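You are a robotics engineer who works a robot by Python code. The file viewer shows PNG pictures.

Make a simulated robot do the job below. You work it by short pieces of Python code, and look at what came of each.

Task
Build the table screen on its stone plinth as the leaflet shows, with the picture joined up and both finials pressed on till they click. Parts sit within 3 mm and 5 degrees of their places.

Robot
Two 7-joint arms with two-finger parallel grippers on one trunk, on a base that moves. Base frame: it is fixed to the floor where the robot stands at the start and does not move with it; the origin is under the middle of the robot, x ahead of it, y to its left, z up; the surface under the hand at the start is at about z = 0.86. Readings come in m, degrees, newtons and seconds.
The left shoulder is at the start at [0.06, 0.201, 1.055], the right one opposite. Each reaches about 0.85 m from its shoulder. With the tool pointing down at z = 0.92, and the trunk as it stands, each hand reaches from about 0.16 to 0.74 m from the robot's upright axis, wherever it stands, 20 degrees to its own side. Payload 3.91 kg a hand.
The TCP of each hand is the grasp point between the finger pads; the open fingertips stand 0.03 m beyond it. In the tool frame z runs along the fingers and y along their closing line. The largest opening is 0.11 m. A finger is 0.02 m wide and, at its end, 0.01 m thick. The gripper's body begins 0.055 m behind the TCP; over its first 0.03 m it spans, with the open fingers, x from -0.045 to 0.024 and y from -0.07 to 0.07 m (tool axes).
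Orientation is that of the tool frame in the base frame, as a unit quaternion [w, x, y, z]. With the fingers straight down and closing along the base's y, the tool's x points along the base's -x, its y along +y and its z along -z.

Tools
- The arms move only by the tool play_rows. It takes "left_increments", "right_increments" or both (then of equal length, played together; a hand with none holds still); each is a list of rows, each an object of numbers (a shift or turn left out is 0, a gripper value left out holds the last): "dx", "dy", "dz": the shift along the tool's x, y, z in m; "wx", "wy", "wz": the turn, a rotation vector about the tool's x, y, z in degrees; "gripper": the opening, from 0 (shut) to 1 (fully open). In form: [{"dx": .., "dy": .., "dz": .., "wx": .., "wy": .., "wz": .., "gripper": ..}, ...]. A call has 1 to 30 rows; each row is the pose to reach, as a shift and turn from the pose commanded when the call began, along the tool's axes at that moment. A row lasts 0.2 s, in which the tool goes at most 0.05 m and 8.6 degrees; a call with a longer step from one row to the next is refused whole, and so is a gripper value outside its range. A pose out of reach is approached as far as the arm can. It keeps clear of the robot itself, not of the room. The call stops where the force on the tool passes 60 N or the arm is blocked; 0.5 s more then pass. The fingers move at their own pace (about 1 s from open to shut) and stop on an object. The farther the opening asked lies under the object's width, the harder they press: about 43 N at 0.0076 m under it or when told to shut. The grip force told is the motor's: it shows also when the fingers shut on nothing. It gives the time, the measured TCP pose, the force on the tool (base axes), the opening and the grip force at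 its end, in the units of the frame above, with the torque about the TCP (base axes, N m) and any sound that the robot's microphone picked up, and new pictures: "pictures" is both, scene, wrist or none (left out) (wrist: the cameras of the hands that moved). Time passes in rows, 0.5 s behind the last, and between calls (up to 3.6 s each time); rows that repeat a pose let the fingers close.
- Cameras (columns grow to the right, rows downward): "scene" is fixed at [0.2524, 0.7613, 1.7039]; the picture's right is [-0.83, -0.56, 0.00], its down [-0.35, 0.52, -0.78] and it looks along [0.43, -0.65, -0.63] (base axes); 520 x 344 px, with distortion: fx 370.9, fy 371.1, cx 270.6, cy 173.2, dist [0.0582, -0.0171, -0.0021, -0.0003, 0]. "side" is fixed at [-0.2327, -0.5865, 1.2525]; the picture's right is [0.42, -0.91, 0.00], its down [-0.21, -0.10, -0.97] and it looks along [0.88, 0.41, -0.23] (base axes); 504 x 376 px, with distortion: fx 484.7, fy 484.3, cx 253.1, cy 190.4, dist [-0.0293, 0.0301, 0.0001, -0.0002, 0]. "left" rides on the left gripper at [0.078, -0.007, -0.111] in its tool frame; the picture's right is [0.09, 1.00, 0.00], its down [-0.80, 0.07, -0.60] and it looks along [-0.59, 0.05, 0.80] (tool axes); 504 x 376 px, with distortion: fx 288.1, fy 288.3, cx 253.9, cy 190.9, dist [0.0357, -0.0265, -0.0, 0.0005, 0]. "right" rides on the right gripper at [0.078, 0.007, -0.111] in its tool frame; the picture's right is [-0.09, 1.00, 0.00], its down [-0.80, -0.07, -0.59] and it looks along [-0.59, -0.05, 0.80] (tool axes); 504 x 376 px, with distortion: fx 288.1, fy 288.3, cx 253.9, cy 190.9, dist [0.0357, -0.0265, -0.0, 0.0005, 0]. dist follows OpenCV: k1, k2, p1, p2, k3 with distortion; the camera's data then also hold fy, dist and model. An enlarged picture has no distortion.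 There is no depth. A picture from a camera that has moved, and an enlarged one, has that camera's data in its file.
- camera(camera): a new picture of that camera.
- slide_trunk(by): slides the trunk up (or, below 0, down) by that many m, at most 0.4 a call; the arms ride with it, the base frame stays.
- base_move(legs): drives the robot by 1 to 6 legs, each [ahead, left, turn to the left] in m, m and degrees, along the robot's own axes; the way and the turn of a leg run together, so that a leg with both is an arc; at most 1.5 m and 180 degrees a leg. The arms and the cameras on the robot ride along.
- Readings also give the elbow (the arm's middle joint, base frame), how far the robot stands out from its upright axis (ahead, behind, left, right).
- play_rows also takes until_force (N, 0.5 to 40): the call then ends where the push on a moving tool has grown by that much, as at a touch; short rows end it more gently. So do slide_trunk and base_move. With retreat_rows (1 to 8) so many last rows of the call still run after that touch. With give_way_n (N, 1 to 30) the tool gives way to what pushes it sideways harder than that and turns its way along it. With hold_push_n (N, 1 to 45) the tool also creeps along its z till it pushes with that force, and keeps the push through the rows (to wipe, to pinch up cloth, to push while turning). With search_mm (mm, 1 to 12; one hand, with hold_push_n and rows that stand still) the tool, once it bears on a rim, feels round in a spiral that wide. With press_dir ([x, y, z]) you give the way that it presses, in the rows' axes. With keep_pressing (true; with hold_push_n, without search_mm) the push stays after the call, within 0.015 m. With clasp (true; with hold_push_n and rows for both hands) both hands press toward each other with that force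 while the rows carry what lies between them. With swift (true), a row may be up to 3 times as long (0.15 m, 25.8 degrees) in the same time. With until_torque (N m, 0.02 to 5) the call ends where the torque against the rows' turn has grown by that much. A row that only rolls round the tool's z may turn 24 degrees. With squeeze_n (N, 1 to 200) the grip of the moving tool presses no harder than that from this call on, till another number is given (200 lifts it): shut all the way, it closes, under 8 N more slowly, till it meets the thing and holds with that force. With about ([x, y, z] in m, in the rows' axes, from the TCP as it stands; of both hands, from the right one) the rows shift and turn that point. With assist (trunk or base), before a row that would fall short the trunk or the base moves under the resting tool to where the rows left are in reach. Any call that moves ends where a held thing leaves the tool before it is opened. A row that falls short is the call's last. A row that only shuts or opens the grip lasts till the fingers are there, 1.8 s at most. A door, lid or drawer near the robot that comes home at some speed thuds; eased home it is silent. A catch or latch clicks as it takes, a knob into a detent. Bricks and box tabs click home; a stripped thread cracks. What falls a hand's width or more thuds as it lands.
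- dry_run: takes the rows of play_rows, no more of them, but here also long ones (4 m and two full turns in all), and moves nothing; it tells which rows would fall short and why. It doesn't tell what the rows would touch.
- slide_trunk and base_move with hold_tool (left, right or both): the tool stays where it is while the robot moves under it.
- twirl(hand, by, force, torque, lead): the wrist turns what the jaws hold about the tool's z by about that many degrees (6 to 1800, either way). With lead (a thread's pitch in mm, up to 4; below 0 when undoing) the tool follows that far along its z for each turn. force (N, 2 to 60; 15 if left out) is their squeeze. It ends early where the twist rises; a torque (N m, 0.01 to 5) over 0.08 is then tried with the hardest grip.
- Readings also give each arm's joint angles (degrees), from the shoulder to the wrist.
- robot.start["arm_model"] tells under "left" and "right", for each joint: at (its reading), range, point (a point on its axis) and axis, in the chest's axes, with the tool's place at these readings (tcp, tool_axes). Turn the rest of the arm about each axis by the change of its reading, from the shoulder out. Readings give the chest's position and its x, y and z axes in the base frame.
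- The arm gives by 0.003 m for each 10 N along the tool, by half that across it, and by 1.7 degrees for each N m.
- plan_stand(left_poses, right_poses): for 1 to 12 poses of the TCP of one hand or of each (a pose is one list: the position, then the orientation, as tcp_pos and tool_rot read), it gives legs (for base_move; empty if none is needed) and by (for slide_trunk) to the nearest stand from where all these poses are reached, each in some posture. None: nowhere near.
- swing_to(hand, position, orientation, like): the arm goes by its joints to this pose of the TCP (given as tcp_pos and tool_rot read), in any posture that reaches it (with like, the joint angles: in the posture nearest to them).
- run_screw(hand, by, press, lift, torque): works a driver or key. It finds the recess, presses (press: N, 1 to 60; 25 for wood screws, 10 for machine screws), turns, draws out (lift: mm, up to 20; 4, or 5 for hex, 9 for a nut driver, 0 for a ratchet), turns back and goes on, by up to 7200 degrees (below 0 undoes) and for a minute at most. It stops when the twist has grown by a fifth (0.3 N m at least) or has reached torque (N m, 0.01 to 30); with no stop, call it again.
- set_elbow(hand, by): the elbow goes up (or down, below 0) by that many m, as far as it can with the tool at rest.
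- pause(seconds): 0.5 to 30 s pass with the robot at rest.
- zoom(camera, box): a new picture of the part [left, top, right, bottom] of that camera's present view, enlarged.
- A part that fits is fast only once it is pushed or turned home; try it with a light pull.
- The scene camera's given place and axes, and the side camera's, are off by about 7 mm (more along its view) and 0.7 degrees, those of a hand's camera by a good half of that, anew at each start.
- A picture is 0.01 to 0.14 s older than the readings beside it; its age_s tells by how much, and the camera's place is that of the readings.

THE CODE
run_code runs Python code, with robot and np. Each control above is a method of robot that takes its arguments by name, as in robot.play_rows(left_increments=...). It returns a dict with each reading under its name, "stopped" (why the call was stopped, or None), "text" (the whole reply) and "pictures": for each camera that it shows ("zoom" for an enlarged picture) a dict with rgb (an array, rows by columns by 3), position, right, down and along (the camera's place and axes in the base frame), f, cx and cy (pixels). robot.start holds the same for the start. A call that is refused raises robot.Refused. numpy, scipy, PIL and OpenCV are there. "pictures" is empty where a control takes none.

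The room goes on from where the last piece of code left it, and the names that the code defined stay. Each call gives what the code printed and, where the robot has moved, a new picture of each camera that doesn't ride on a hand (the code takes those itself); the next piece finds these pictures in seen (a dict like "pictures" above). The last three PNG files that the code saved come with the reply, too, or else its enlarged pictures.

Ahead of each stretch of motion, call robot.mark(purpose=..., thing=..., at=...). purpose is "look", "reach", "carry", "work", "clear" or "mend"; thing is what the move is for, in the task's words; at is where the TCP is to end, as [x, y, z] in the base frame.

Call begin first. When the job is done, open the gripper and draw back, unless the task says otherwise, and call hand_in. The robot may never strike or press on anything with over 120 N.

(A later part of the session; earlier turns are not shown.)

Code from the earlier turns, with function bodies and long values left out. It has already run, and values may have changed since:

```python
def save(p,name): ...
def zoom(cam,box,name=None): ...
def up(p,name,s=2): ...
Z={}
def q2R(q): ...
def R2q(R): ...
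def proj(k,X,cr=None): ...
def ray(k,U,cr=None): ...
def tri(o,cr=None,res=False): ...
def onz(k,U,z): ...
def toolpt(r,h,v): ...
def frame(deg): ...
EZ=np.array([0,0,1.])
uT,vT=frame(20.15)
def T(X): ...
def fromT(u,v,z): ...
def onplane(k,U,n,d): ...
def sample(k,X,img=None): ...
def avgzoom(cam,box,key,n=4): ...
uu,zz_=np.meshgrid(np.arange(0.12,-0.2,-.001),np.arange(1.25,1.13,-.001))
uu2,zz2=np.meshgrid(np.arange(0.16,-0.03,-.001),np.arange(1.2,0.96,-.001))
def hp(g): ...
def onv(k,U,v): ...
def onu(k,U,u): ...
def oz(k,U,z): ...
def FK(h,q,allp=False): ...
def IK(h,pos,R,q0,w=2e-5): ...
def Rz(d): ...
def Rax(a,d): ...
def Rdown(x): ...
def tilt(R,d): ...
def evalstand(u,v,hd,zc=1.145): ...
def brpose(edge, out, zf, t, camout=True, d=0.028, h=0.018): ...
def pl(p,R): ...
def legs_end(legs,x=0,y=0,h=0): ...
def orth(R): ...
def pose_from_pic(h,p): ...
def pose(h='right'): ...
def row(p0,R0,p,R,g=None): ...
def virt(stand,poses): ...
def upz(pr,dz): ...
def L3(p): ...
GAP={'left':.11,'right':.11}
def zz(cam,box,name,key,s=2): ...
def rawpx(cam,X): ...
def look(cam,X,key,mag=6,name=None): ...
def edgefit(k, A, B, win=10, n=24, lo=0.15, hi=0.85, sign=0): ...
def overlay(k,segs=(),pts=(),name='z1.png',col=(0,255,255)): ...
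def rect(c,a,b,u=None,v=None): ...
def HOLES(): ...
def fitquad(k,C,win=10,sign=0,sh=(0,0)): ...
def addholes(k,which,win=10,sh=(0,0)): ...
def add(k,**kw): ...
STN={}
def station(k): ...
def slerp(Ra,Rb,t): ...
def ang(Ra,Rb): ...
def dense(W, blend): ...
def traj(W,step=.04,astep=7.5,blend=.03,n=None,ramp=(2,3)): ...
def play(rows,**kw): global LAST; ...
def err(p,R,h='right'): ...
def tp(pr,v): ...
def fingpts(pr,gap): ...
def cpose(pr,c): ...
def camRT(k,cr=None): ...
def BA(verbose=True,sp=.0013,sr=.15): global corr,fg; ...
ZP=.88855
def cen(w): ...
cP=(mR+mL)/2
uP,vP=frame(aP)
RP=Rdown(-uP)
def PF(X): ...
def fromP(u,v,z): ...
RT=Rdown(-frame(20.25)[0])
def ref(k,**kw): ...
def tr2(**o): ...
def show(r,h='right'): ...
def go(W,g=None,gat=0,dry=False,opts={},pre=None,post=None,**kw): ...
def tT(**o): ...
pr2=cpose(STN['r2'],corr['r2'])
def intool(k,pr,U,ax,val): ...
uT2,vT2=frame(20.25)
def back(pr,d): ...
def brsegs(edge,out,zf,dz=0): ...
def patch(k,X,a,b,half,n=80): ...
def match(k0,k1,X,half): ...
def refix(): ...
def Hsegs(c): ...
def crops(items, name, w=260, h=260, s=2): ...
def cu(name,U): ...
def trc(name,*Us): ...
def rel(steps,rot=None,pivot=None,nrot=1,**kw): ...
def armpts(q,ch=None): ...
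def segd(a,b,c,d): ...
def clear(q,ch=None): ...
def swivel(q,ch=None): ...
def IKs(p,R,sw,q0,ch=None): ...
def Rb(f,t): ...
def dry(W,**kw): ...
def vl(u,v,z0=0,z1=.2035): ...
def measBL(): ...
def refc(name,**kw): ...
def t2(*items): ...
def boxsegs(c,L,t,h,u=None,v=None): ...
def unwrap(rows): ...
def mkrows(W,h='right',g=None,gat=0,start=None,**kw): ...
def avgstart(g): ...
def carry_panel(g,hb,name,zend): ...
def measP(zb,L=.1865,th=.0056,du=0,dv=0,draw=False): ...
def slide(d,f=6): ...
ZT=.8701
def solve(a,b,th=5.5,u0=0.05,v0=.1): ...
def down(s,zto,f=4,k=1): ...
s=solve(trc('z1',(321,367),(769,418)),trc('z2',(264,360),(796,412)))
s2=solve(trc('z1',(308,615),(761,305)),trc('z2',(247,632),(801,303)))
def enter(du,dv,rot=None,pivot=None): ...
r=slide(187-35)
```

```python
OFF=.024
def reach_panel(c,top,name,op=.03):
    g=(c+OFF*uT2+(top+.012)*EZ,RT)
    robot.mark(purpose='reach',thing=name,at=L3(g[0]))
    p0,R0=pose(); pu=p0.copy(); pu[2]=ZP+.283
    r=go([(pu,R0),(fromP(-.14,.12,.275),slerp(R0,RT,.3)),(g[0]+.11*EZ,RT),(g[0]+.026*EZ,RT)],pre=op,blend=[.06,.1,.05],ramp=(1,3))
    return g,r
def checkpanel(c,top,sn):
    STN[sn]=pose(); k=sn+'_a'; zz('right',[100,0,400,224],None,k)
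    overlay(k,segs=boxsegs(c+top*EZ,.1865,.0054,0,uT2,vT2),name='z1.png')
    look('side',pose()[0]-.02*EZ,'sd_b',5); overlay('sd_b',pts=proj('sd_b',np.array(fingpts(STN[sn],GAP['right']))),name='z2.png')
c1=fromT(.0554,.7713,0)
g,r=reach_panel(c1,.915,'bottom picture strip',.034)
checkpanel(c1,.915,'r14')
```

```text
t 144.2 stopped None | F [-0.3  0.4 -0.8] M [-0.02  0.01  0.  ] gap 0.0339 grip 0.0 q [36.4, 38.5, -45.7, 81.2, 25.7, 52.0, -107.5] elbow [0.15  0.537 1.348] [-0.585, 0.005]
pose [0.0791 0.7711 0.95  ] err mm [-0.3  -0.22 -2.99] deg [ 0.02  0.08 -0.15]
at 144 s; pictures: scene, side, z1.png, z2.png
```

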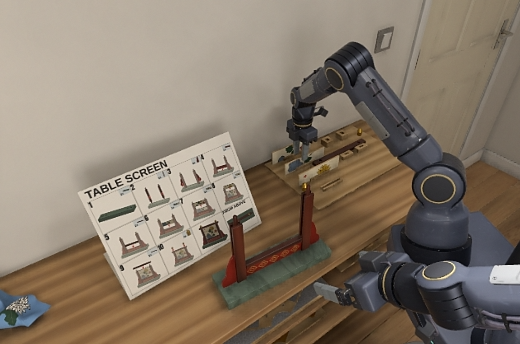

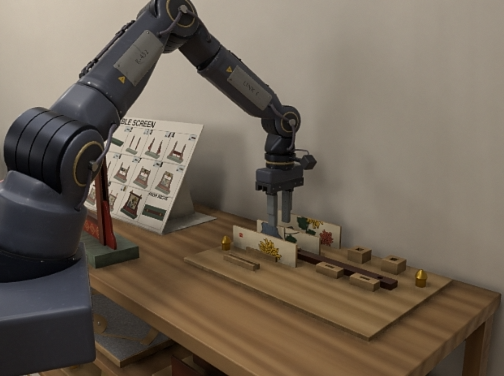

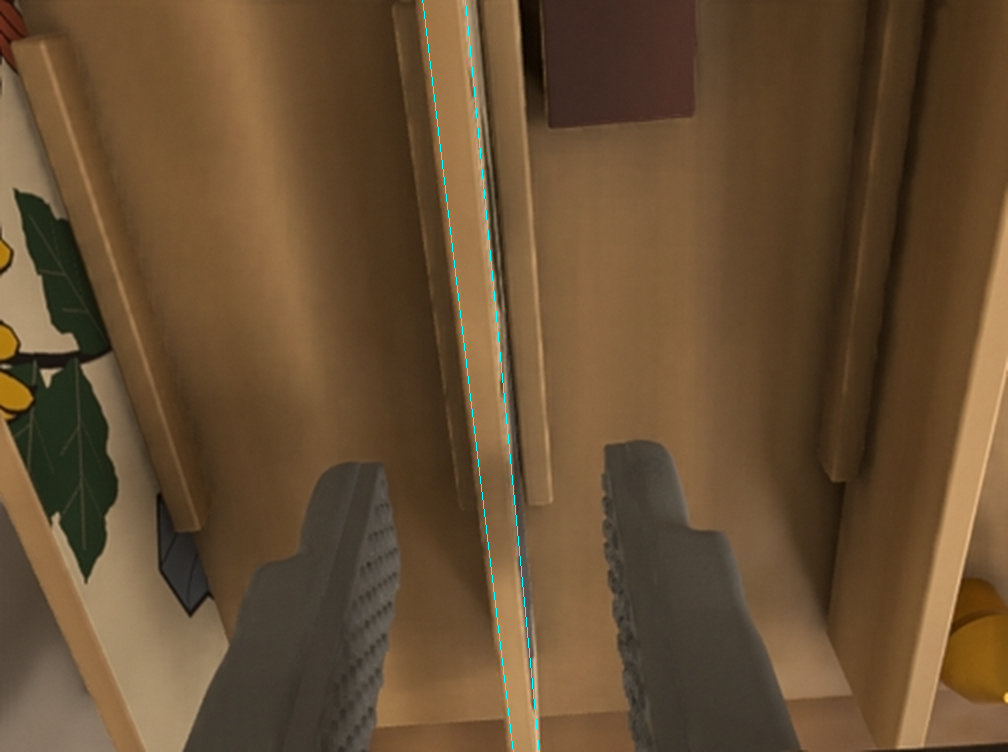

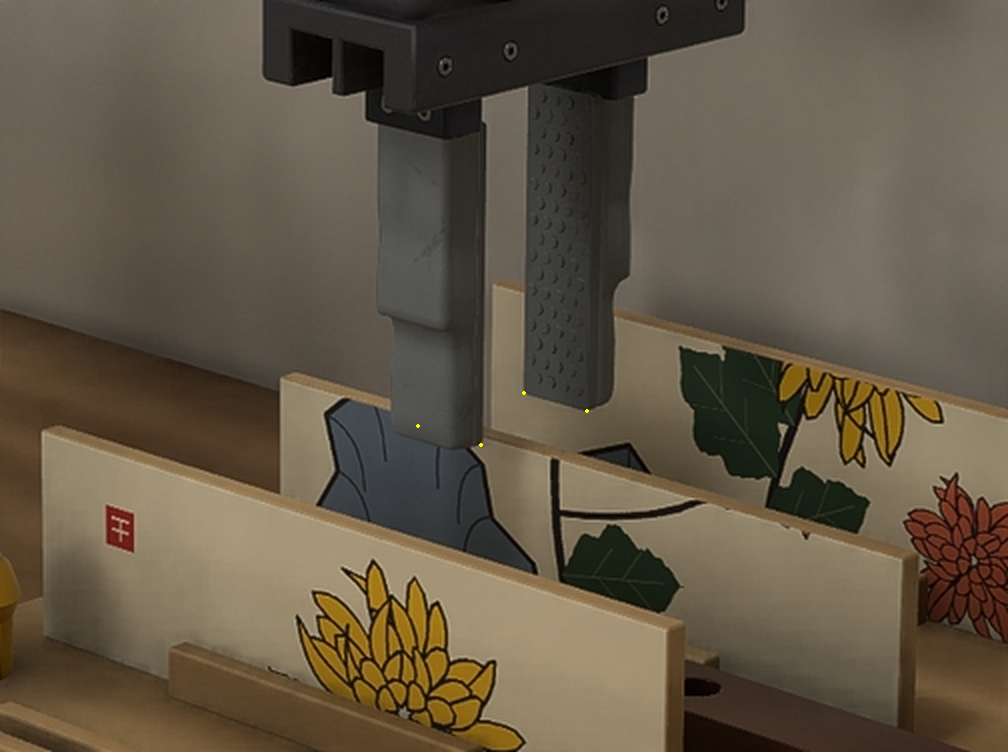

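```python
r=go([(g[0]+.0003*vT,g[1])],step=.015,post=0,ramp=(1,2))
if r and 0.003<r['right_finger_gap']<.007:
    r=carry_panel(g,.057,'bottom picture strip',.05)
    print(swivel(np.array(r['right_joint angles']))); measP(.236)
```

```text
t 146.3 stopped None | F [0.3 0.1 0. ] M [ 0.01 -0.01 -0.03] gap 0.005 grip 43.2 q [38.1, 40.8, -43.9, 80.9, 26.7, 50.0, -108.4] elbow [0.151 0.546 1.336] [-0.585, 0.005]
pose [0.0781 0.773  0.9294] err mm [-1.29  1.33  2.44] deg [0.12 0.12 0.36]
t 150.7 stopped None | F [ 0.1 -0.1 -0.3] M [-0.03 -0.01  0.02] gap 0.005 grip 42.8 q [-36.9, 23.5, -41.4, 84.7, -5.0, 76.6, -19.8] elbow [0.169 0.348 1.46 ] [-0.585, 0.005]
pose [0.444  0.4777 1.1837] err mm [ 0.08 -0.5   2.17] deg [0.02 0.02 0.14]
5.553162247428345
left cam 5 refs [ 0.44  0.85 -0.58] [ 0.026  0.036 -0.002] res 40.4
at 151 s; pictures: scene, side, z1.png, z2.png
```

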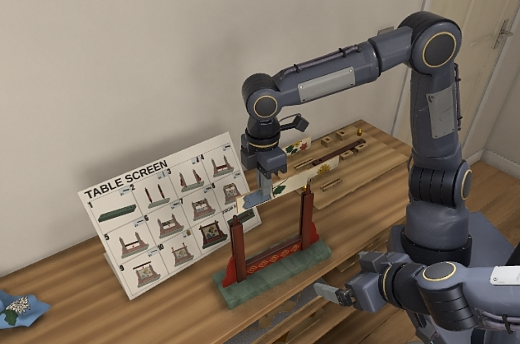

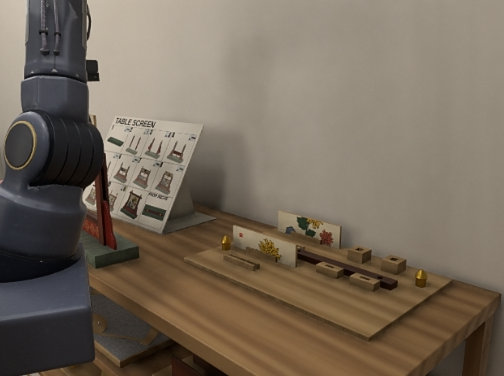

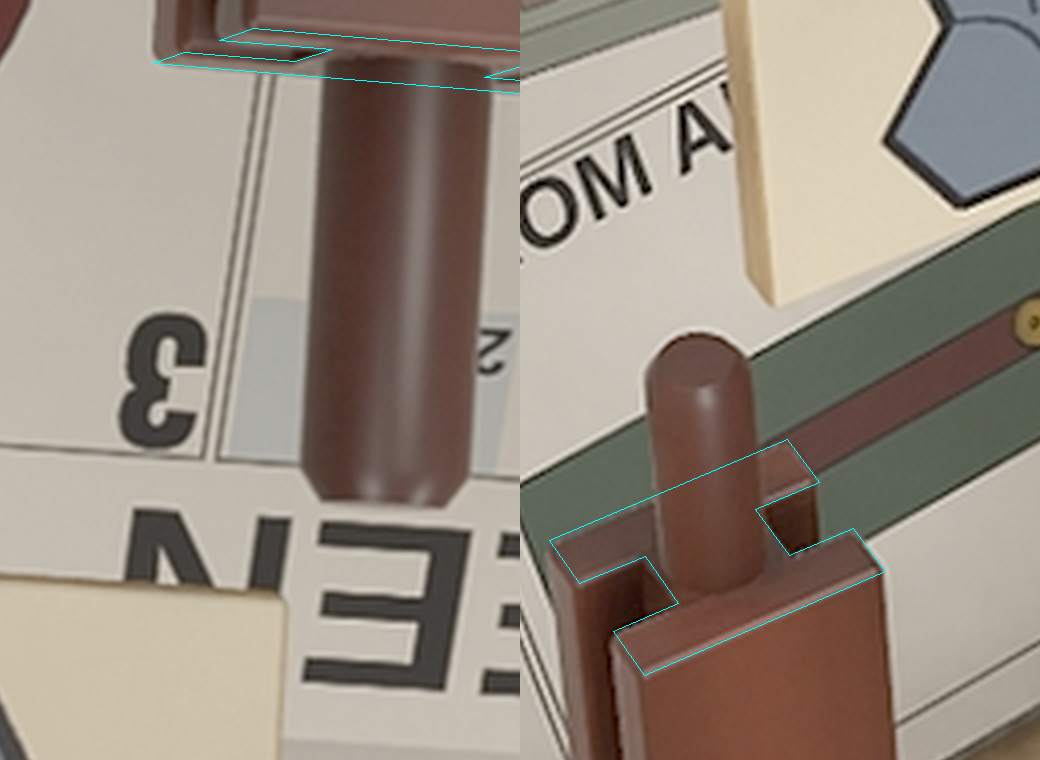

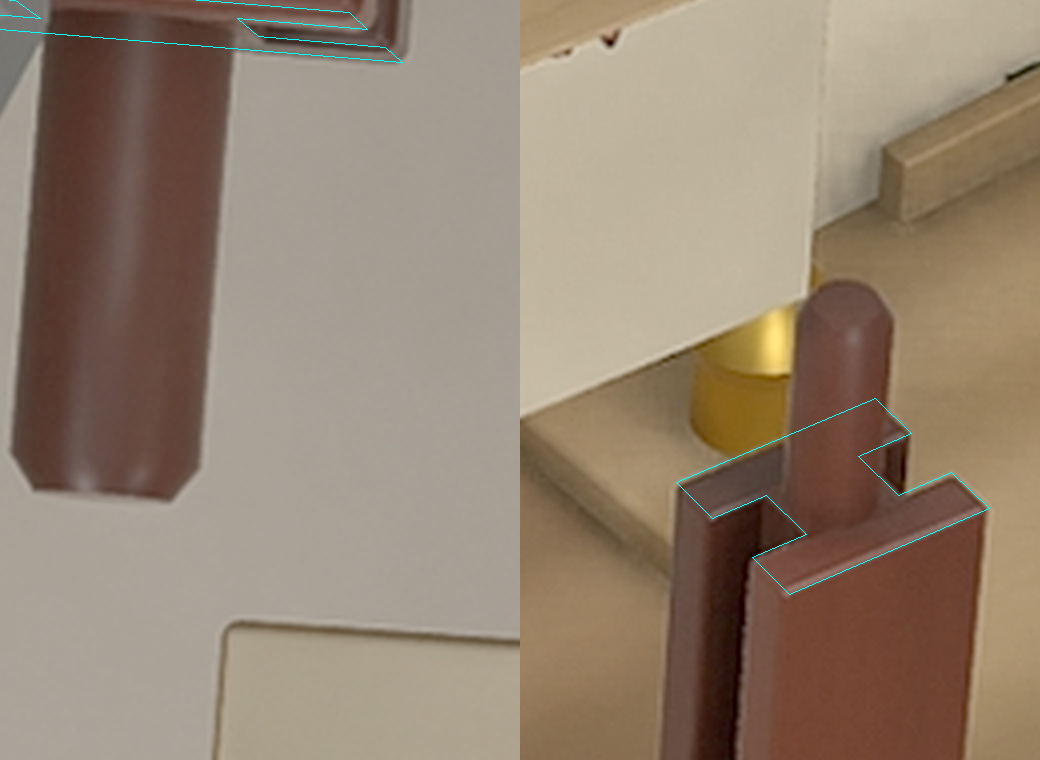

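```python
s=solve(trc('z1',(287,595),(776,308)),trc('z2',(223,620),(808,296)),th=5.6,v0=.2)
if abs(s['du'])<5 and abs(s['dv'])<5:
    r=down(s,206.5); measP(.2065)
```

```text
[ 93.29  -3.17 235.37] [0.1, 0.1]
   [-92.42  -2.98 236.03] [0.03, 0.03]
L 185.7 {'du': np.float64(-0.38), 'dv': np.float64(0.47), 'z': np.float64(235.7), 'rot': array([ 0.  ,  0.2 , -0.06]), 'pivot': array([0.59, 0.23, 1.12])}
t 152.7 stopped None | F [-0.4 -0.3  0.7] M [0.01 0.03 0.  ] gap 0.005 grip 42.8 q [-35.2, 25.1, -40.8, 88.3, -4.3, 71.4, -20.3] elbow [0.177 0.35  1.458] [-0.585, 0.005]
moved [  2.    0.4 -31. ] at [ 26.   -0.1 264.1]
left cam 4 refs [ 0.44  1.1  -0.55] [ 0.051  0.04  -0.012] res 41.8
at 153 s; pictures: scene, side, z1.png, z2.png
```

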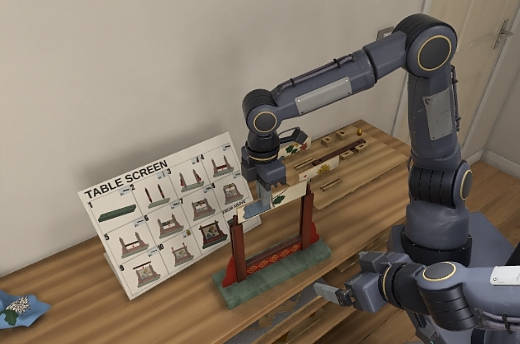

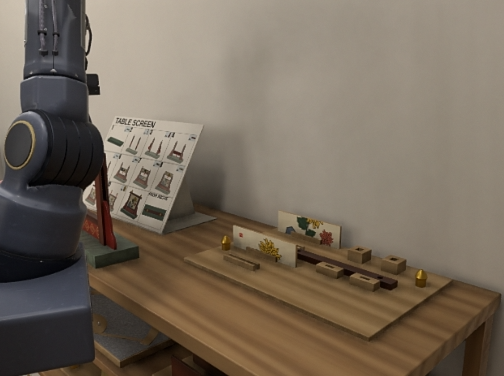

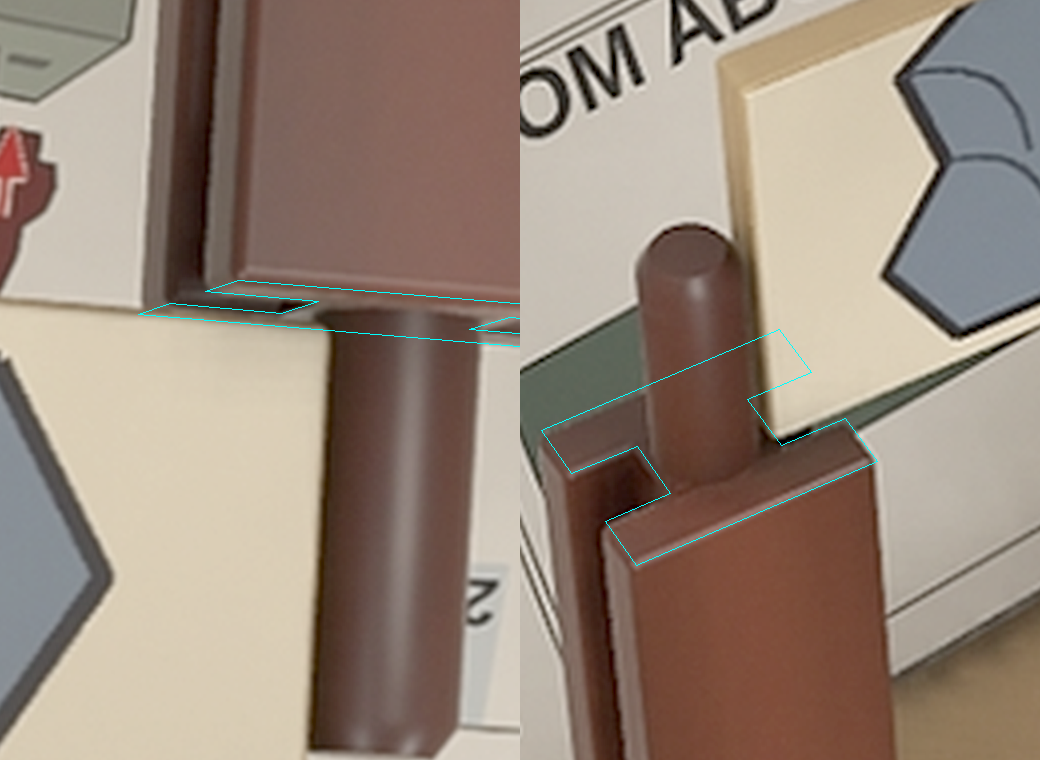

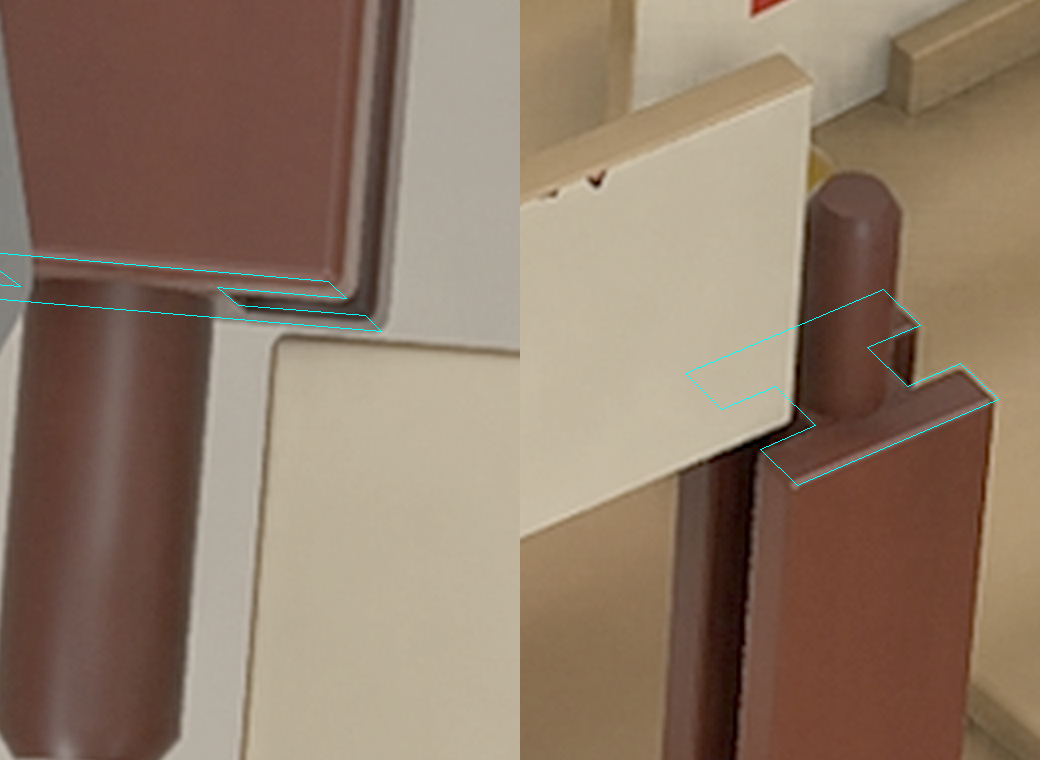

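```python
s=solve(trc('z1',(331,329),(775,440)),trc('z2',(272,335),(794,421)),th=5.6,v0=.2)
trc('z1',(242,275),(873,461)); trc('z2',(333,277),(796,486))
```

```text
[ 94.86  -3.92 205.09] [0.03, 0.03]
   [-90.99  -3.89 205.9 ] [0.01, 0.01]
L 185.8 {'du': np.float64(-1.89), 'dv': np.float64(1.3), 'z': np.float64(205.49), 'rot': array([ 0.  ,  0.25, -0.01]), 'pivot': array([0.59, 0.23, 1.09])}
   [ 87.58  -9.49 203.16] [0.06, 0.06]
   [-87.18  -9.76 203.27] [0.07, 0.07]
at 153 s; pictures: none, as the robot has not moved
```

```python
def enter(du,dv,rot=None,pivot=None):
    return rel([(du,dv,-z) for z in (0,.3,1,2,3.3,4.8,6.8,9,12,16,20)],rot=rot,pivot=pivot,until_force=4)
z0=PF(pose()[0])[2]
r=enter(-1.7,1.2,s['rot'],s['pivot'])
if r['stopped']: measP(.2035)
else:
    r=slide(185.5-49.7); look('left',cP+.06*EZ,'lc_a',2,'z1.png')
```

```text
t 155.3 stopped None | F [ 0.3 -0.1  0.4] M [ 0.01  0.03 -0.02] gap 0.005 grip 43.0 q [-34.3, 25.6, -40.5, 91.3, -4.2, 67.2, -20.6] elbow [0.179 0.352 1.456] [-0.585, 0.005]
moved [ -2.9   0.3 -20.4] at [ 23.1   0.1 243.7]
t 161.7 stopped stopped in row 19 (right hand): the force on the tool changed by as much as was asked; the commanded pose now lies on the row's line, as far along as the tool got | F [ 0.4 -0.7  0.1] M [ 0.02 -0.07 -0.02] gap 0.005 grip 43.3 q [-25.1, 37.5, -36.7, 100.7, 1.8, 45.5, -25.4] elbow [0.248 0.363 1.424] [-0.585, 0.005]
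moved [  -0.8    0.3 -131.5] at [ 22.3   0.4 112.2]
at 162 s; pictures: scene, side, z1.png
```

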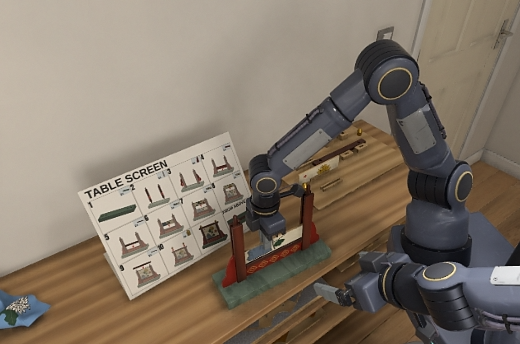

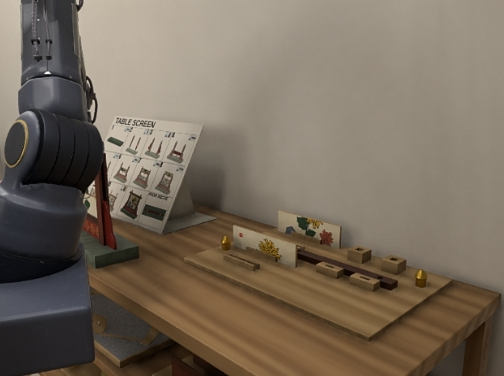

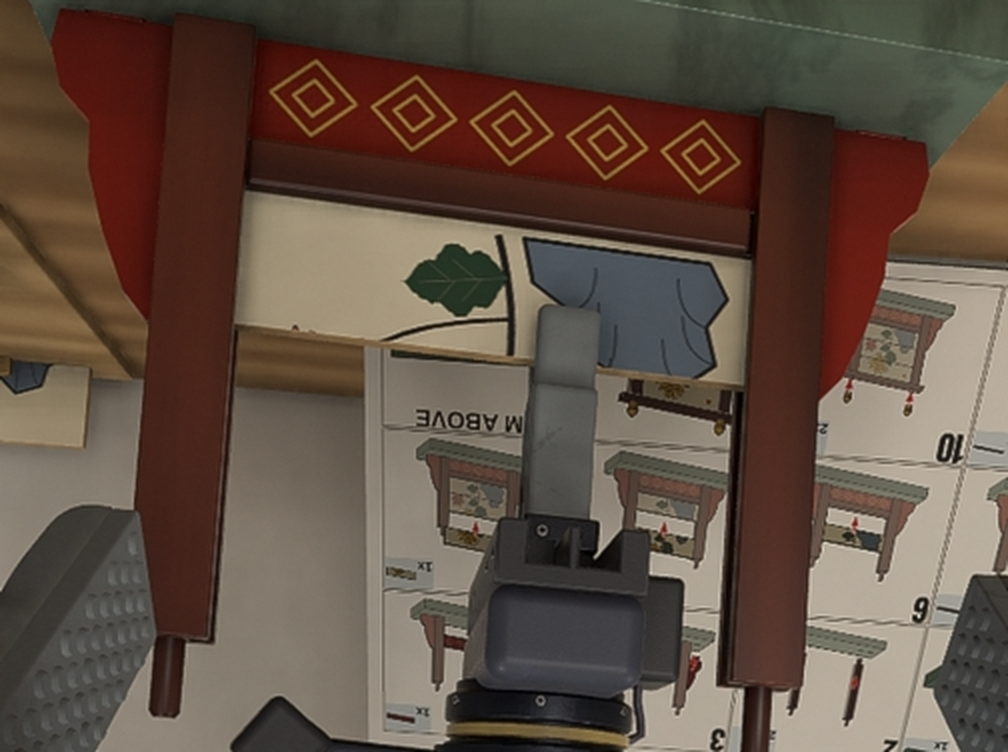

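```python
refix()
def onP(k,U,v=-.0028): return PF(onplane(k,U,vP,vP@cP+v))*1000
for U in [(238,324),(745,386),(246,192),(750,258)]: print(onP('lc_a',U))
a=avgzoom('scene',[220,0,400,150],'sc_wall2',2).mean(2)
a=Z['sc_wall']['rgb'].astype(np.float32).mean(2); b=Z['sd_wall']['rgb'].astype(np.float32).mean(2)
for v in np.arange(.882,.899,.002):
    out=[]
    for U_,Z_ in ((uu,zz_),(uu2,zz2)):
        X=U_[...,None]*uT+v*vT+Z_[...,None]*EZ
        A=np.clip(hp(sample('sc_wall',X,a)),-1.5,1.5);B=np.clip(hp(sample('sd_wall',X,b)),-1.5,1.5)
        out.append(np.corrcoef(A.ravel(),B.ravel())[0,1])
    print(round(v,3),np.round(out,2))
print('table back edge',[oz('r2_a',U,.8616) for U in[(249,5),(371,745)]])
print('p2 top',[oz('r2_c',U,.9228) for U in[(123,625),(105,626)]],[oz('r5_a',U,.9228) for U in[(503,627),(527,626)]],'p2 bottom',[oz('r5_a',U,ZT) for U in[(511,502),(534,500)]])
print('holder',oz('r14_a',(64,36),ZT),oz('r14_a',(203,529),ZT),onv('sc_p2',(308,408),.8365))
print('body',[intool('sd_cam',pr2,U,0,.0235) for U in[(357,680),(609,672),(611,560)]])
look('left',cP+.05*EZ-.07*uP,'lc_a',6,'z1.png')
```

```text
left cam 3 refs [ 0.61  0.61 -0.65] [ 0.011  0.031 -0.024] res 0.6
[-86.4491  -2.8     97.9406]
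[87.3645 -2.8    98.0024]
[-87.2515  -2.8     53.317 ]
[86.4251 -2.8    52.0825]
0.882 [0.32 0.41]
0.884 [0.45 0.49]
0.886 [0.56 0.58]
0.888 [0.61 0.62]
0.89 [0.59 0.61]
0.892 [0.51 0.57]
0.894 [0.38 0.49]
0.896 [0.26 0.41]
0.898 [0.16 0.34]
table back edge [array([-0.0694,  0.8861,  0.8616]), array([0.1155, 0.8891, 0.8616])]
p2 top [array([0.1486, 0.844 , 0.9228]), array([0.1486, 0.85  , 0.9228])] [array([-0.0373,  0.8493,  0.9228]), array([-0.0371,  0.8443,  0.9228])] p2 bottom [array([-0.0372,  0.8498,  0.8701]), array([-0.0373,  0.8445,  0.8701])]
holder [0.0112 0.838  0.8701] [0.106  0.8413 0.8701] [0.1006 0.8365 0.8816]
body [array([ 0.0235,  0.056 , -0.0733]), array([ 0.0235, -0.0525, -0.0739]), array([ 0.0235, -0.0502, -0.0997])]
at 162 s; pictures: z1.png
```

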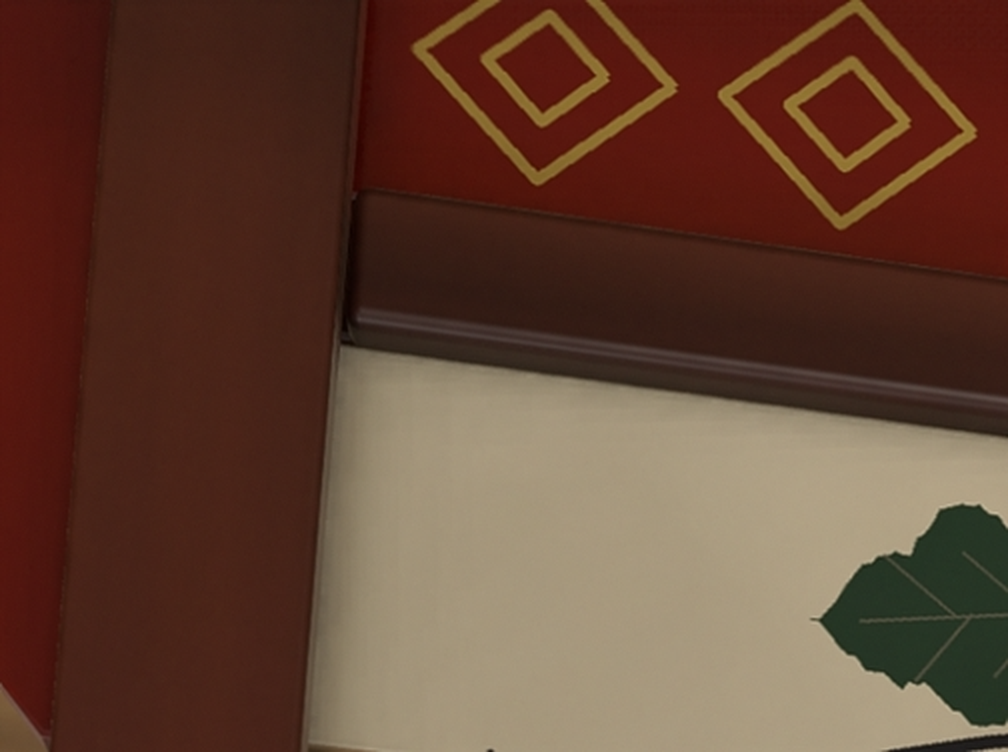

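```python
OFF=0.0
R2=Rax(uT2,-13)@RT; c2=fromT(.0554,.8468,0)
g=(c2+.9163*EZ-.0235*R2[:,2],R2)
print(T(g[0]),'body corner v',T(tp(g,[0,-.0555,-.055])),T(R2[:,2]))
robot.mark(purpose='reach',thing='middle picture strip',at=L3(g[0]))
p0,R0=pose(); pu=p0.copy(); pu[2]=ZP+.283
r=go([(pu,R0),(fromP(-.14,.13,.275),slerp(R0,R2,.3)),back(g,.12),back(g,.028)],pre=.03,blend=[.06,.1,.05],ramp=(1,3))
checkpanel(c2,.9228,'r15')
```

```text
[0.0554 0.8415 0.9392] body corner v [0.0553 0.8832 1.0053] [-0.0004  0.225  -0.9744]
t 167.9 stopped None | F [-0.3 -0.2 -0.4] M [-0.01  0.01 -0.01] gap 0.0297 grip 0.0 q [42.8, 38.5, -41.1, 75.2, 28.2, 43.3, -110.3] elbow [0.128 0.545 1.34 ] [-0.585, 0.005]
pose [0.0572 0.8367 0.9627] err mm [ 1.79  1.5  -3.78] deg [ 0.22  0.29 -0.35]
at 168 s; pictures: scene, side, z1.png, z2.png
```

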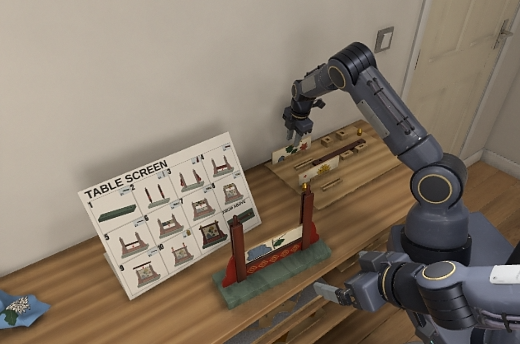

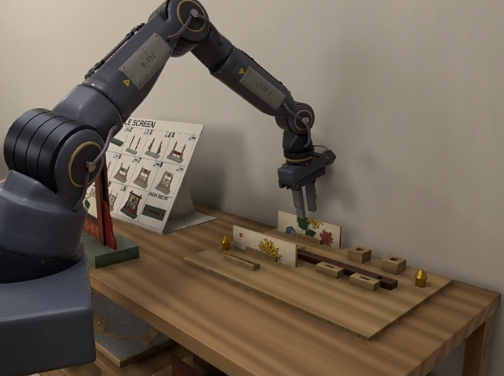

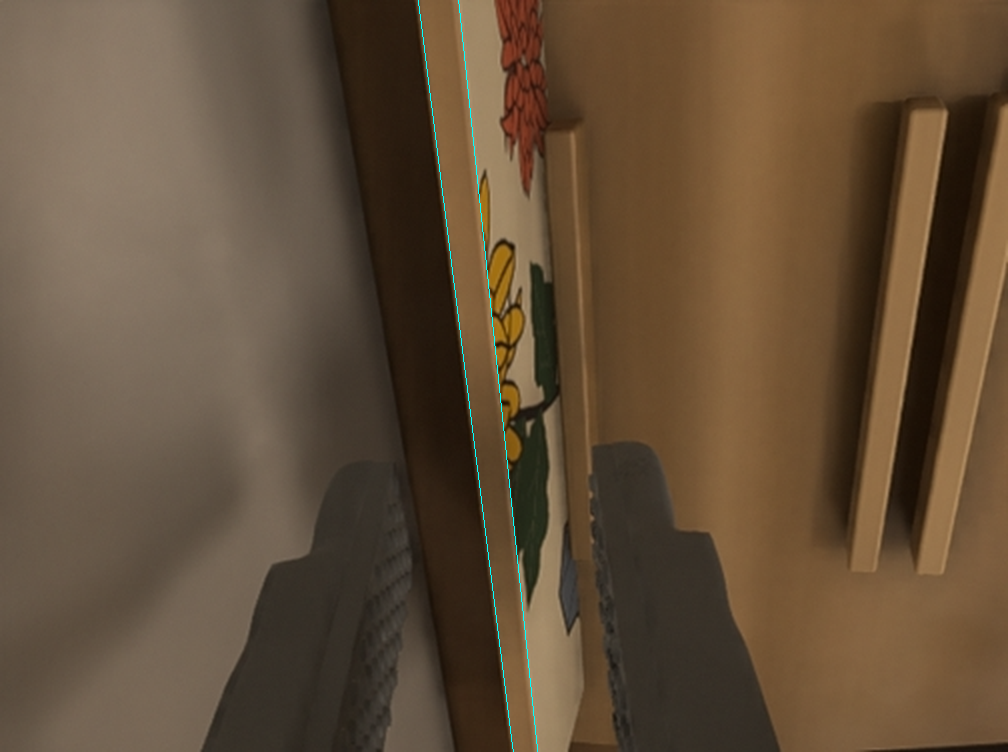

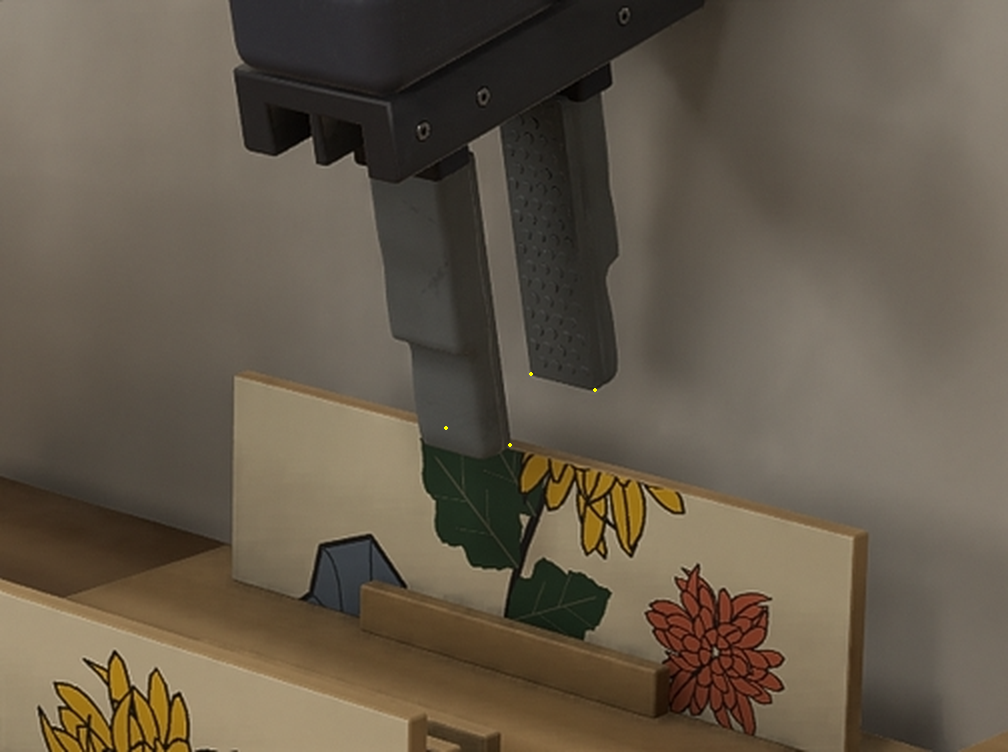

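```python
g=(g[0]-.0015*vT,g[1])
r=go([g],step=.005,ramp=(1,1),opts=dict(until_force=4))
if not r['stopped']:
    r=play([dict(gripper=0)],squeeze_n=10)
STN['r16']=pose(); look('side',g[0]-.005*EZ,'sd_b',4,'z1.png'); look('scene',g[0],'sc_b',4,'z2.png')
```

```text
t 169.6 stopped None | F [ 0.1 -0.5  0. ] M [ 0.01  0.03 -0.02] gap 0.0297 grip 0.0 q [44.7, 40.7, -39.2, 75.4, 29.2, 40.4, -111.9] elbow [0.131 0.554 1.33 ] [-0.585, 0.005]
pose [0.0531 0.837  0.9385] err mm [-2.27 -3.03 -0.7 ] deg [0.09 0.02 0.1 ]
t 171.6 stopped None | F [-0.6 -4.5  0.9] M [0.27 0.03 0.15] gap 0.0051 grip 26.1 q [44.6, 40.9, -39.3, 75.3, 28.9, 41.0, -111.5] elbow [0.131 0.554 1.33 ] [-0.585, 0.005]
    right_mean force [-0.33, 0.18, 0.33]
at 172 s; pictures: scene, side, z1.png, z2.png
```

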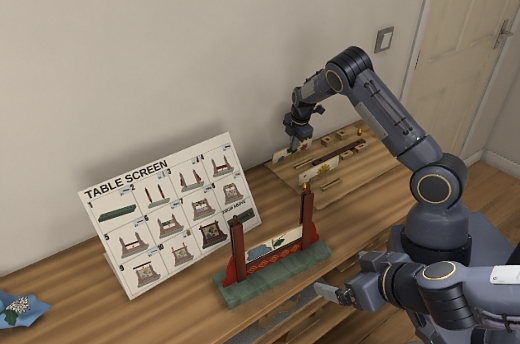

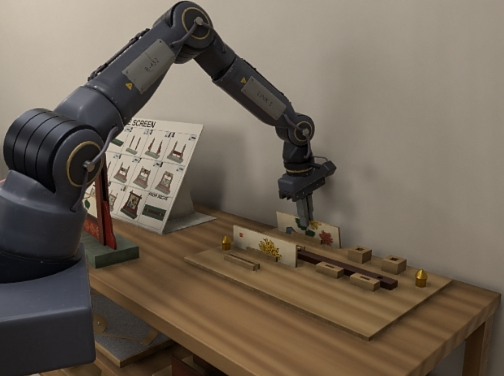

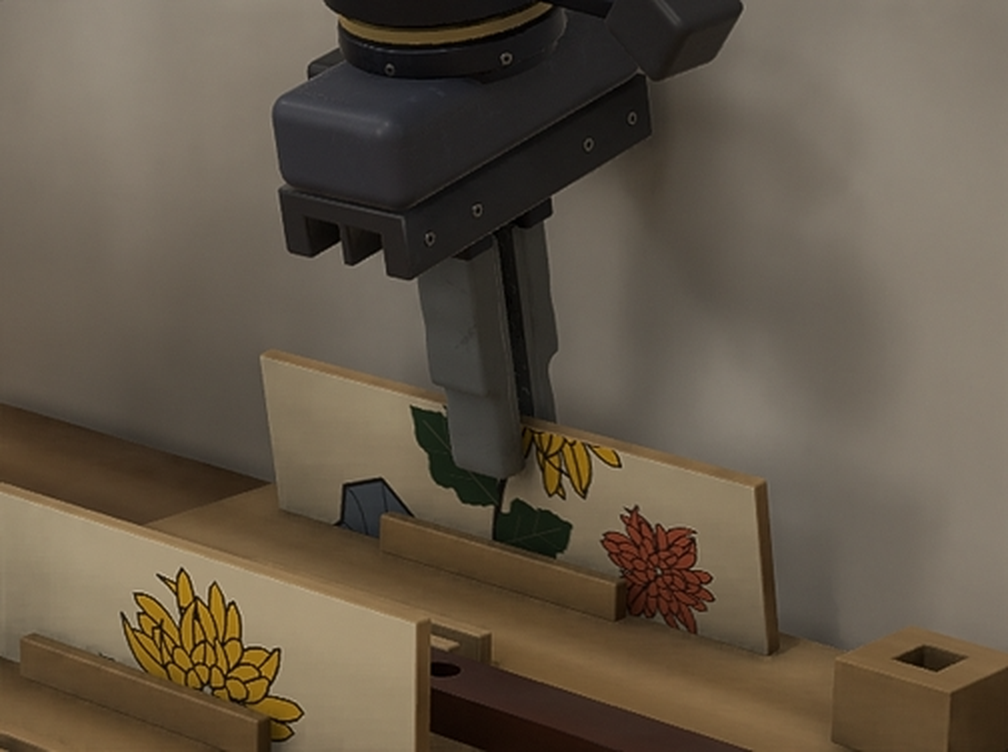

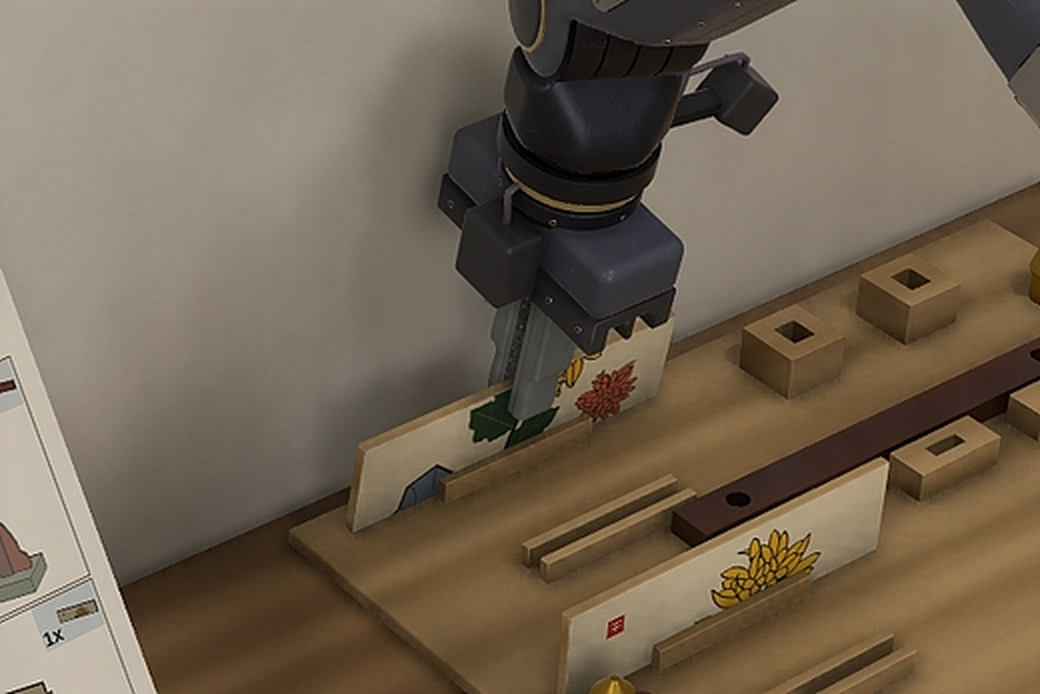

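```python
robot.mark(purpose='carry',thing='middle picture strip',at=L3(fromP(0,0,.168)))
p0,R0=pose()
r=play([row(p0,R0,p0+(h*EZ+dv*vT2)/1000,R0) for h,dv in((2,-1.3),(5,-2.8),(9,-4.5),(14,-6),(19,-7.3),(24,-8.5))],until_force=12)
look('side',g[0]+.005*EZ,'sd_b',4,'z1.png')
```

```text
t 173.3 stopped None | F [-0.5  0.2 -0.3] M [0.   0.03 0.01] gap 0.0054 grip 9.4 q [42.6, 37.1, -40.5, 77.7, 27.1, 41.7, -110.8] elbow [0.128 0.542 1.35 ] [-0.585, 0.005]
at 173 s; pictures: scene, side, z1.png
```

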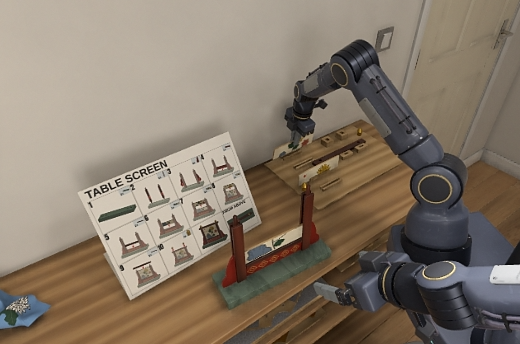

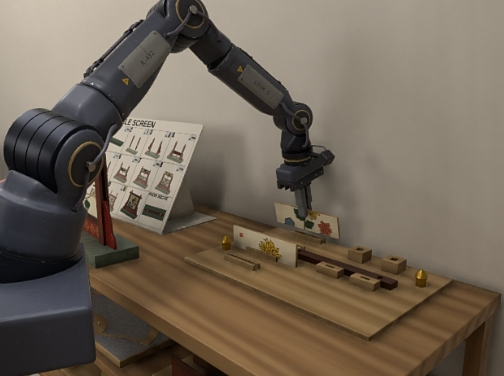

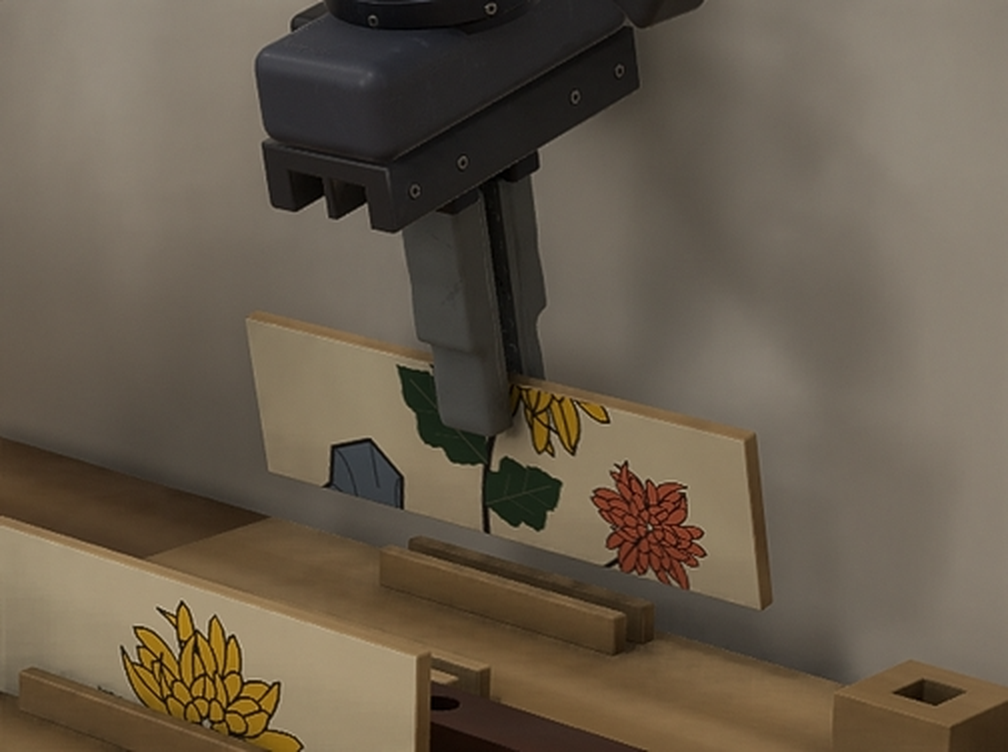

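```python
st=pose(); cs=np.array([intool('sd_b',st,U,1,.0027) for U in[(246,318),(268,473),(745,441),(761,611)]]); print(cs)
hb=(cs[1,2]+cs[3,2])/2; print(hb)
if .066<hb<.075 and abs(cs[1,2]-cs[3,2])<.004:
    W=[(st[0]+.09*EZ-.035*vT,st[1]),(fromP(-.15,.1,.262+hb),slerp(st[1],RP,.8)),(fromP(0,0,.268+hb),RP),(fromP(0,0,.238+hb),RP)]
    r=go(W,start=st,g=0,blend=[.05,.08,.02],ramp=(3,4),opts=dict(squeeze_n=200)); measP(.236)
```

```text
[[-0.0931  0.0027  0.0163]
 [-0.0943  0.0027  0.0703]
 [ 0.0918  0.0027  0.0165]
 [ 0.0911  0.0027  0.0701]]
0.07018371689416364
t 178.3 stopped None | F [ 0.7  0.1 -1. ] M [-0.02 -0.    0.02] gap 0.005 grip 43.1 q [-30.8, 16.7, -30.3, 87.6, -11.9, 78.6, -14.9] elbow [0.133 0.37  1.464] [-0.585, 0.005]
pose [0.4208 0.477  1.1954] err mm [ 0.77  0.99 -1.31] deg [-0.01  0.09 -0.02]
left cam 4 refs [ 0.91  0.74 -1.03] [0.041 0.032 0.025] res 0.7
at 178 s; pictures: scene, side, z1.png, z2.png
```

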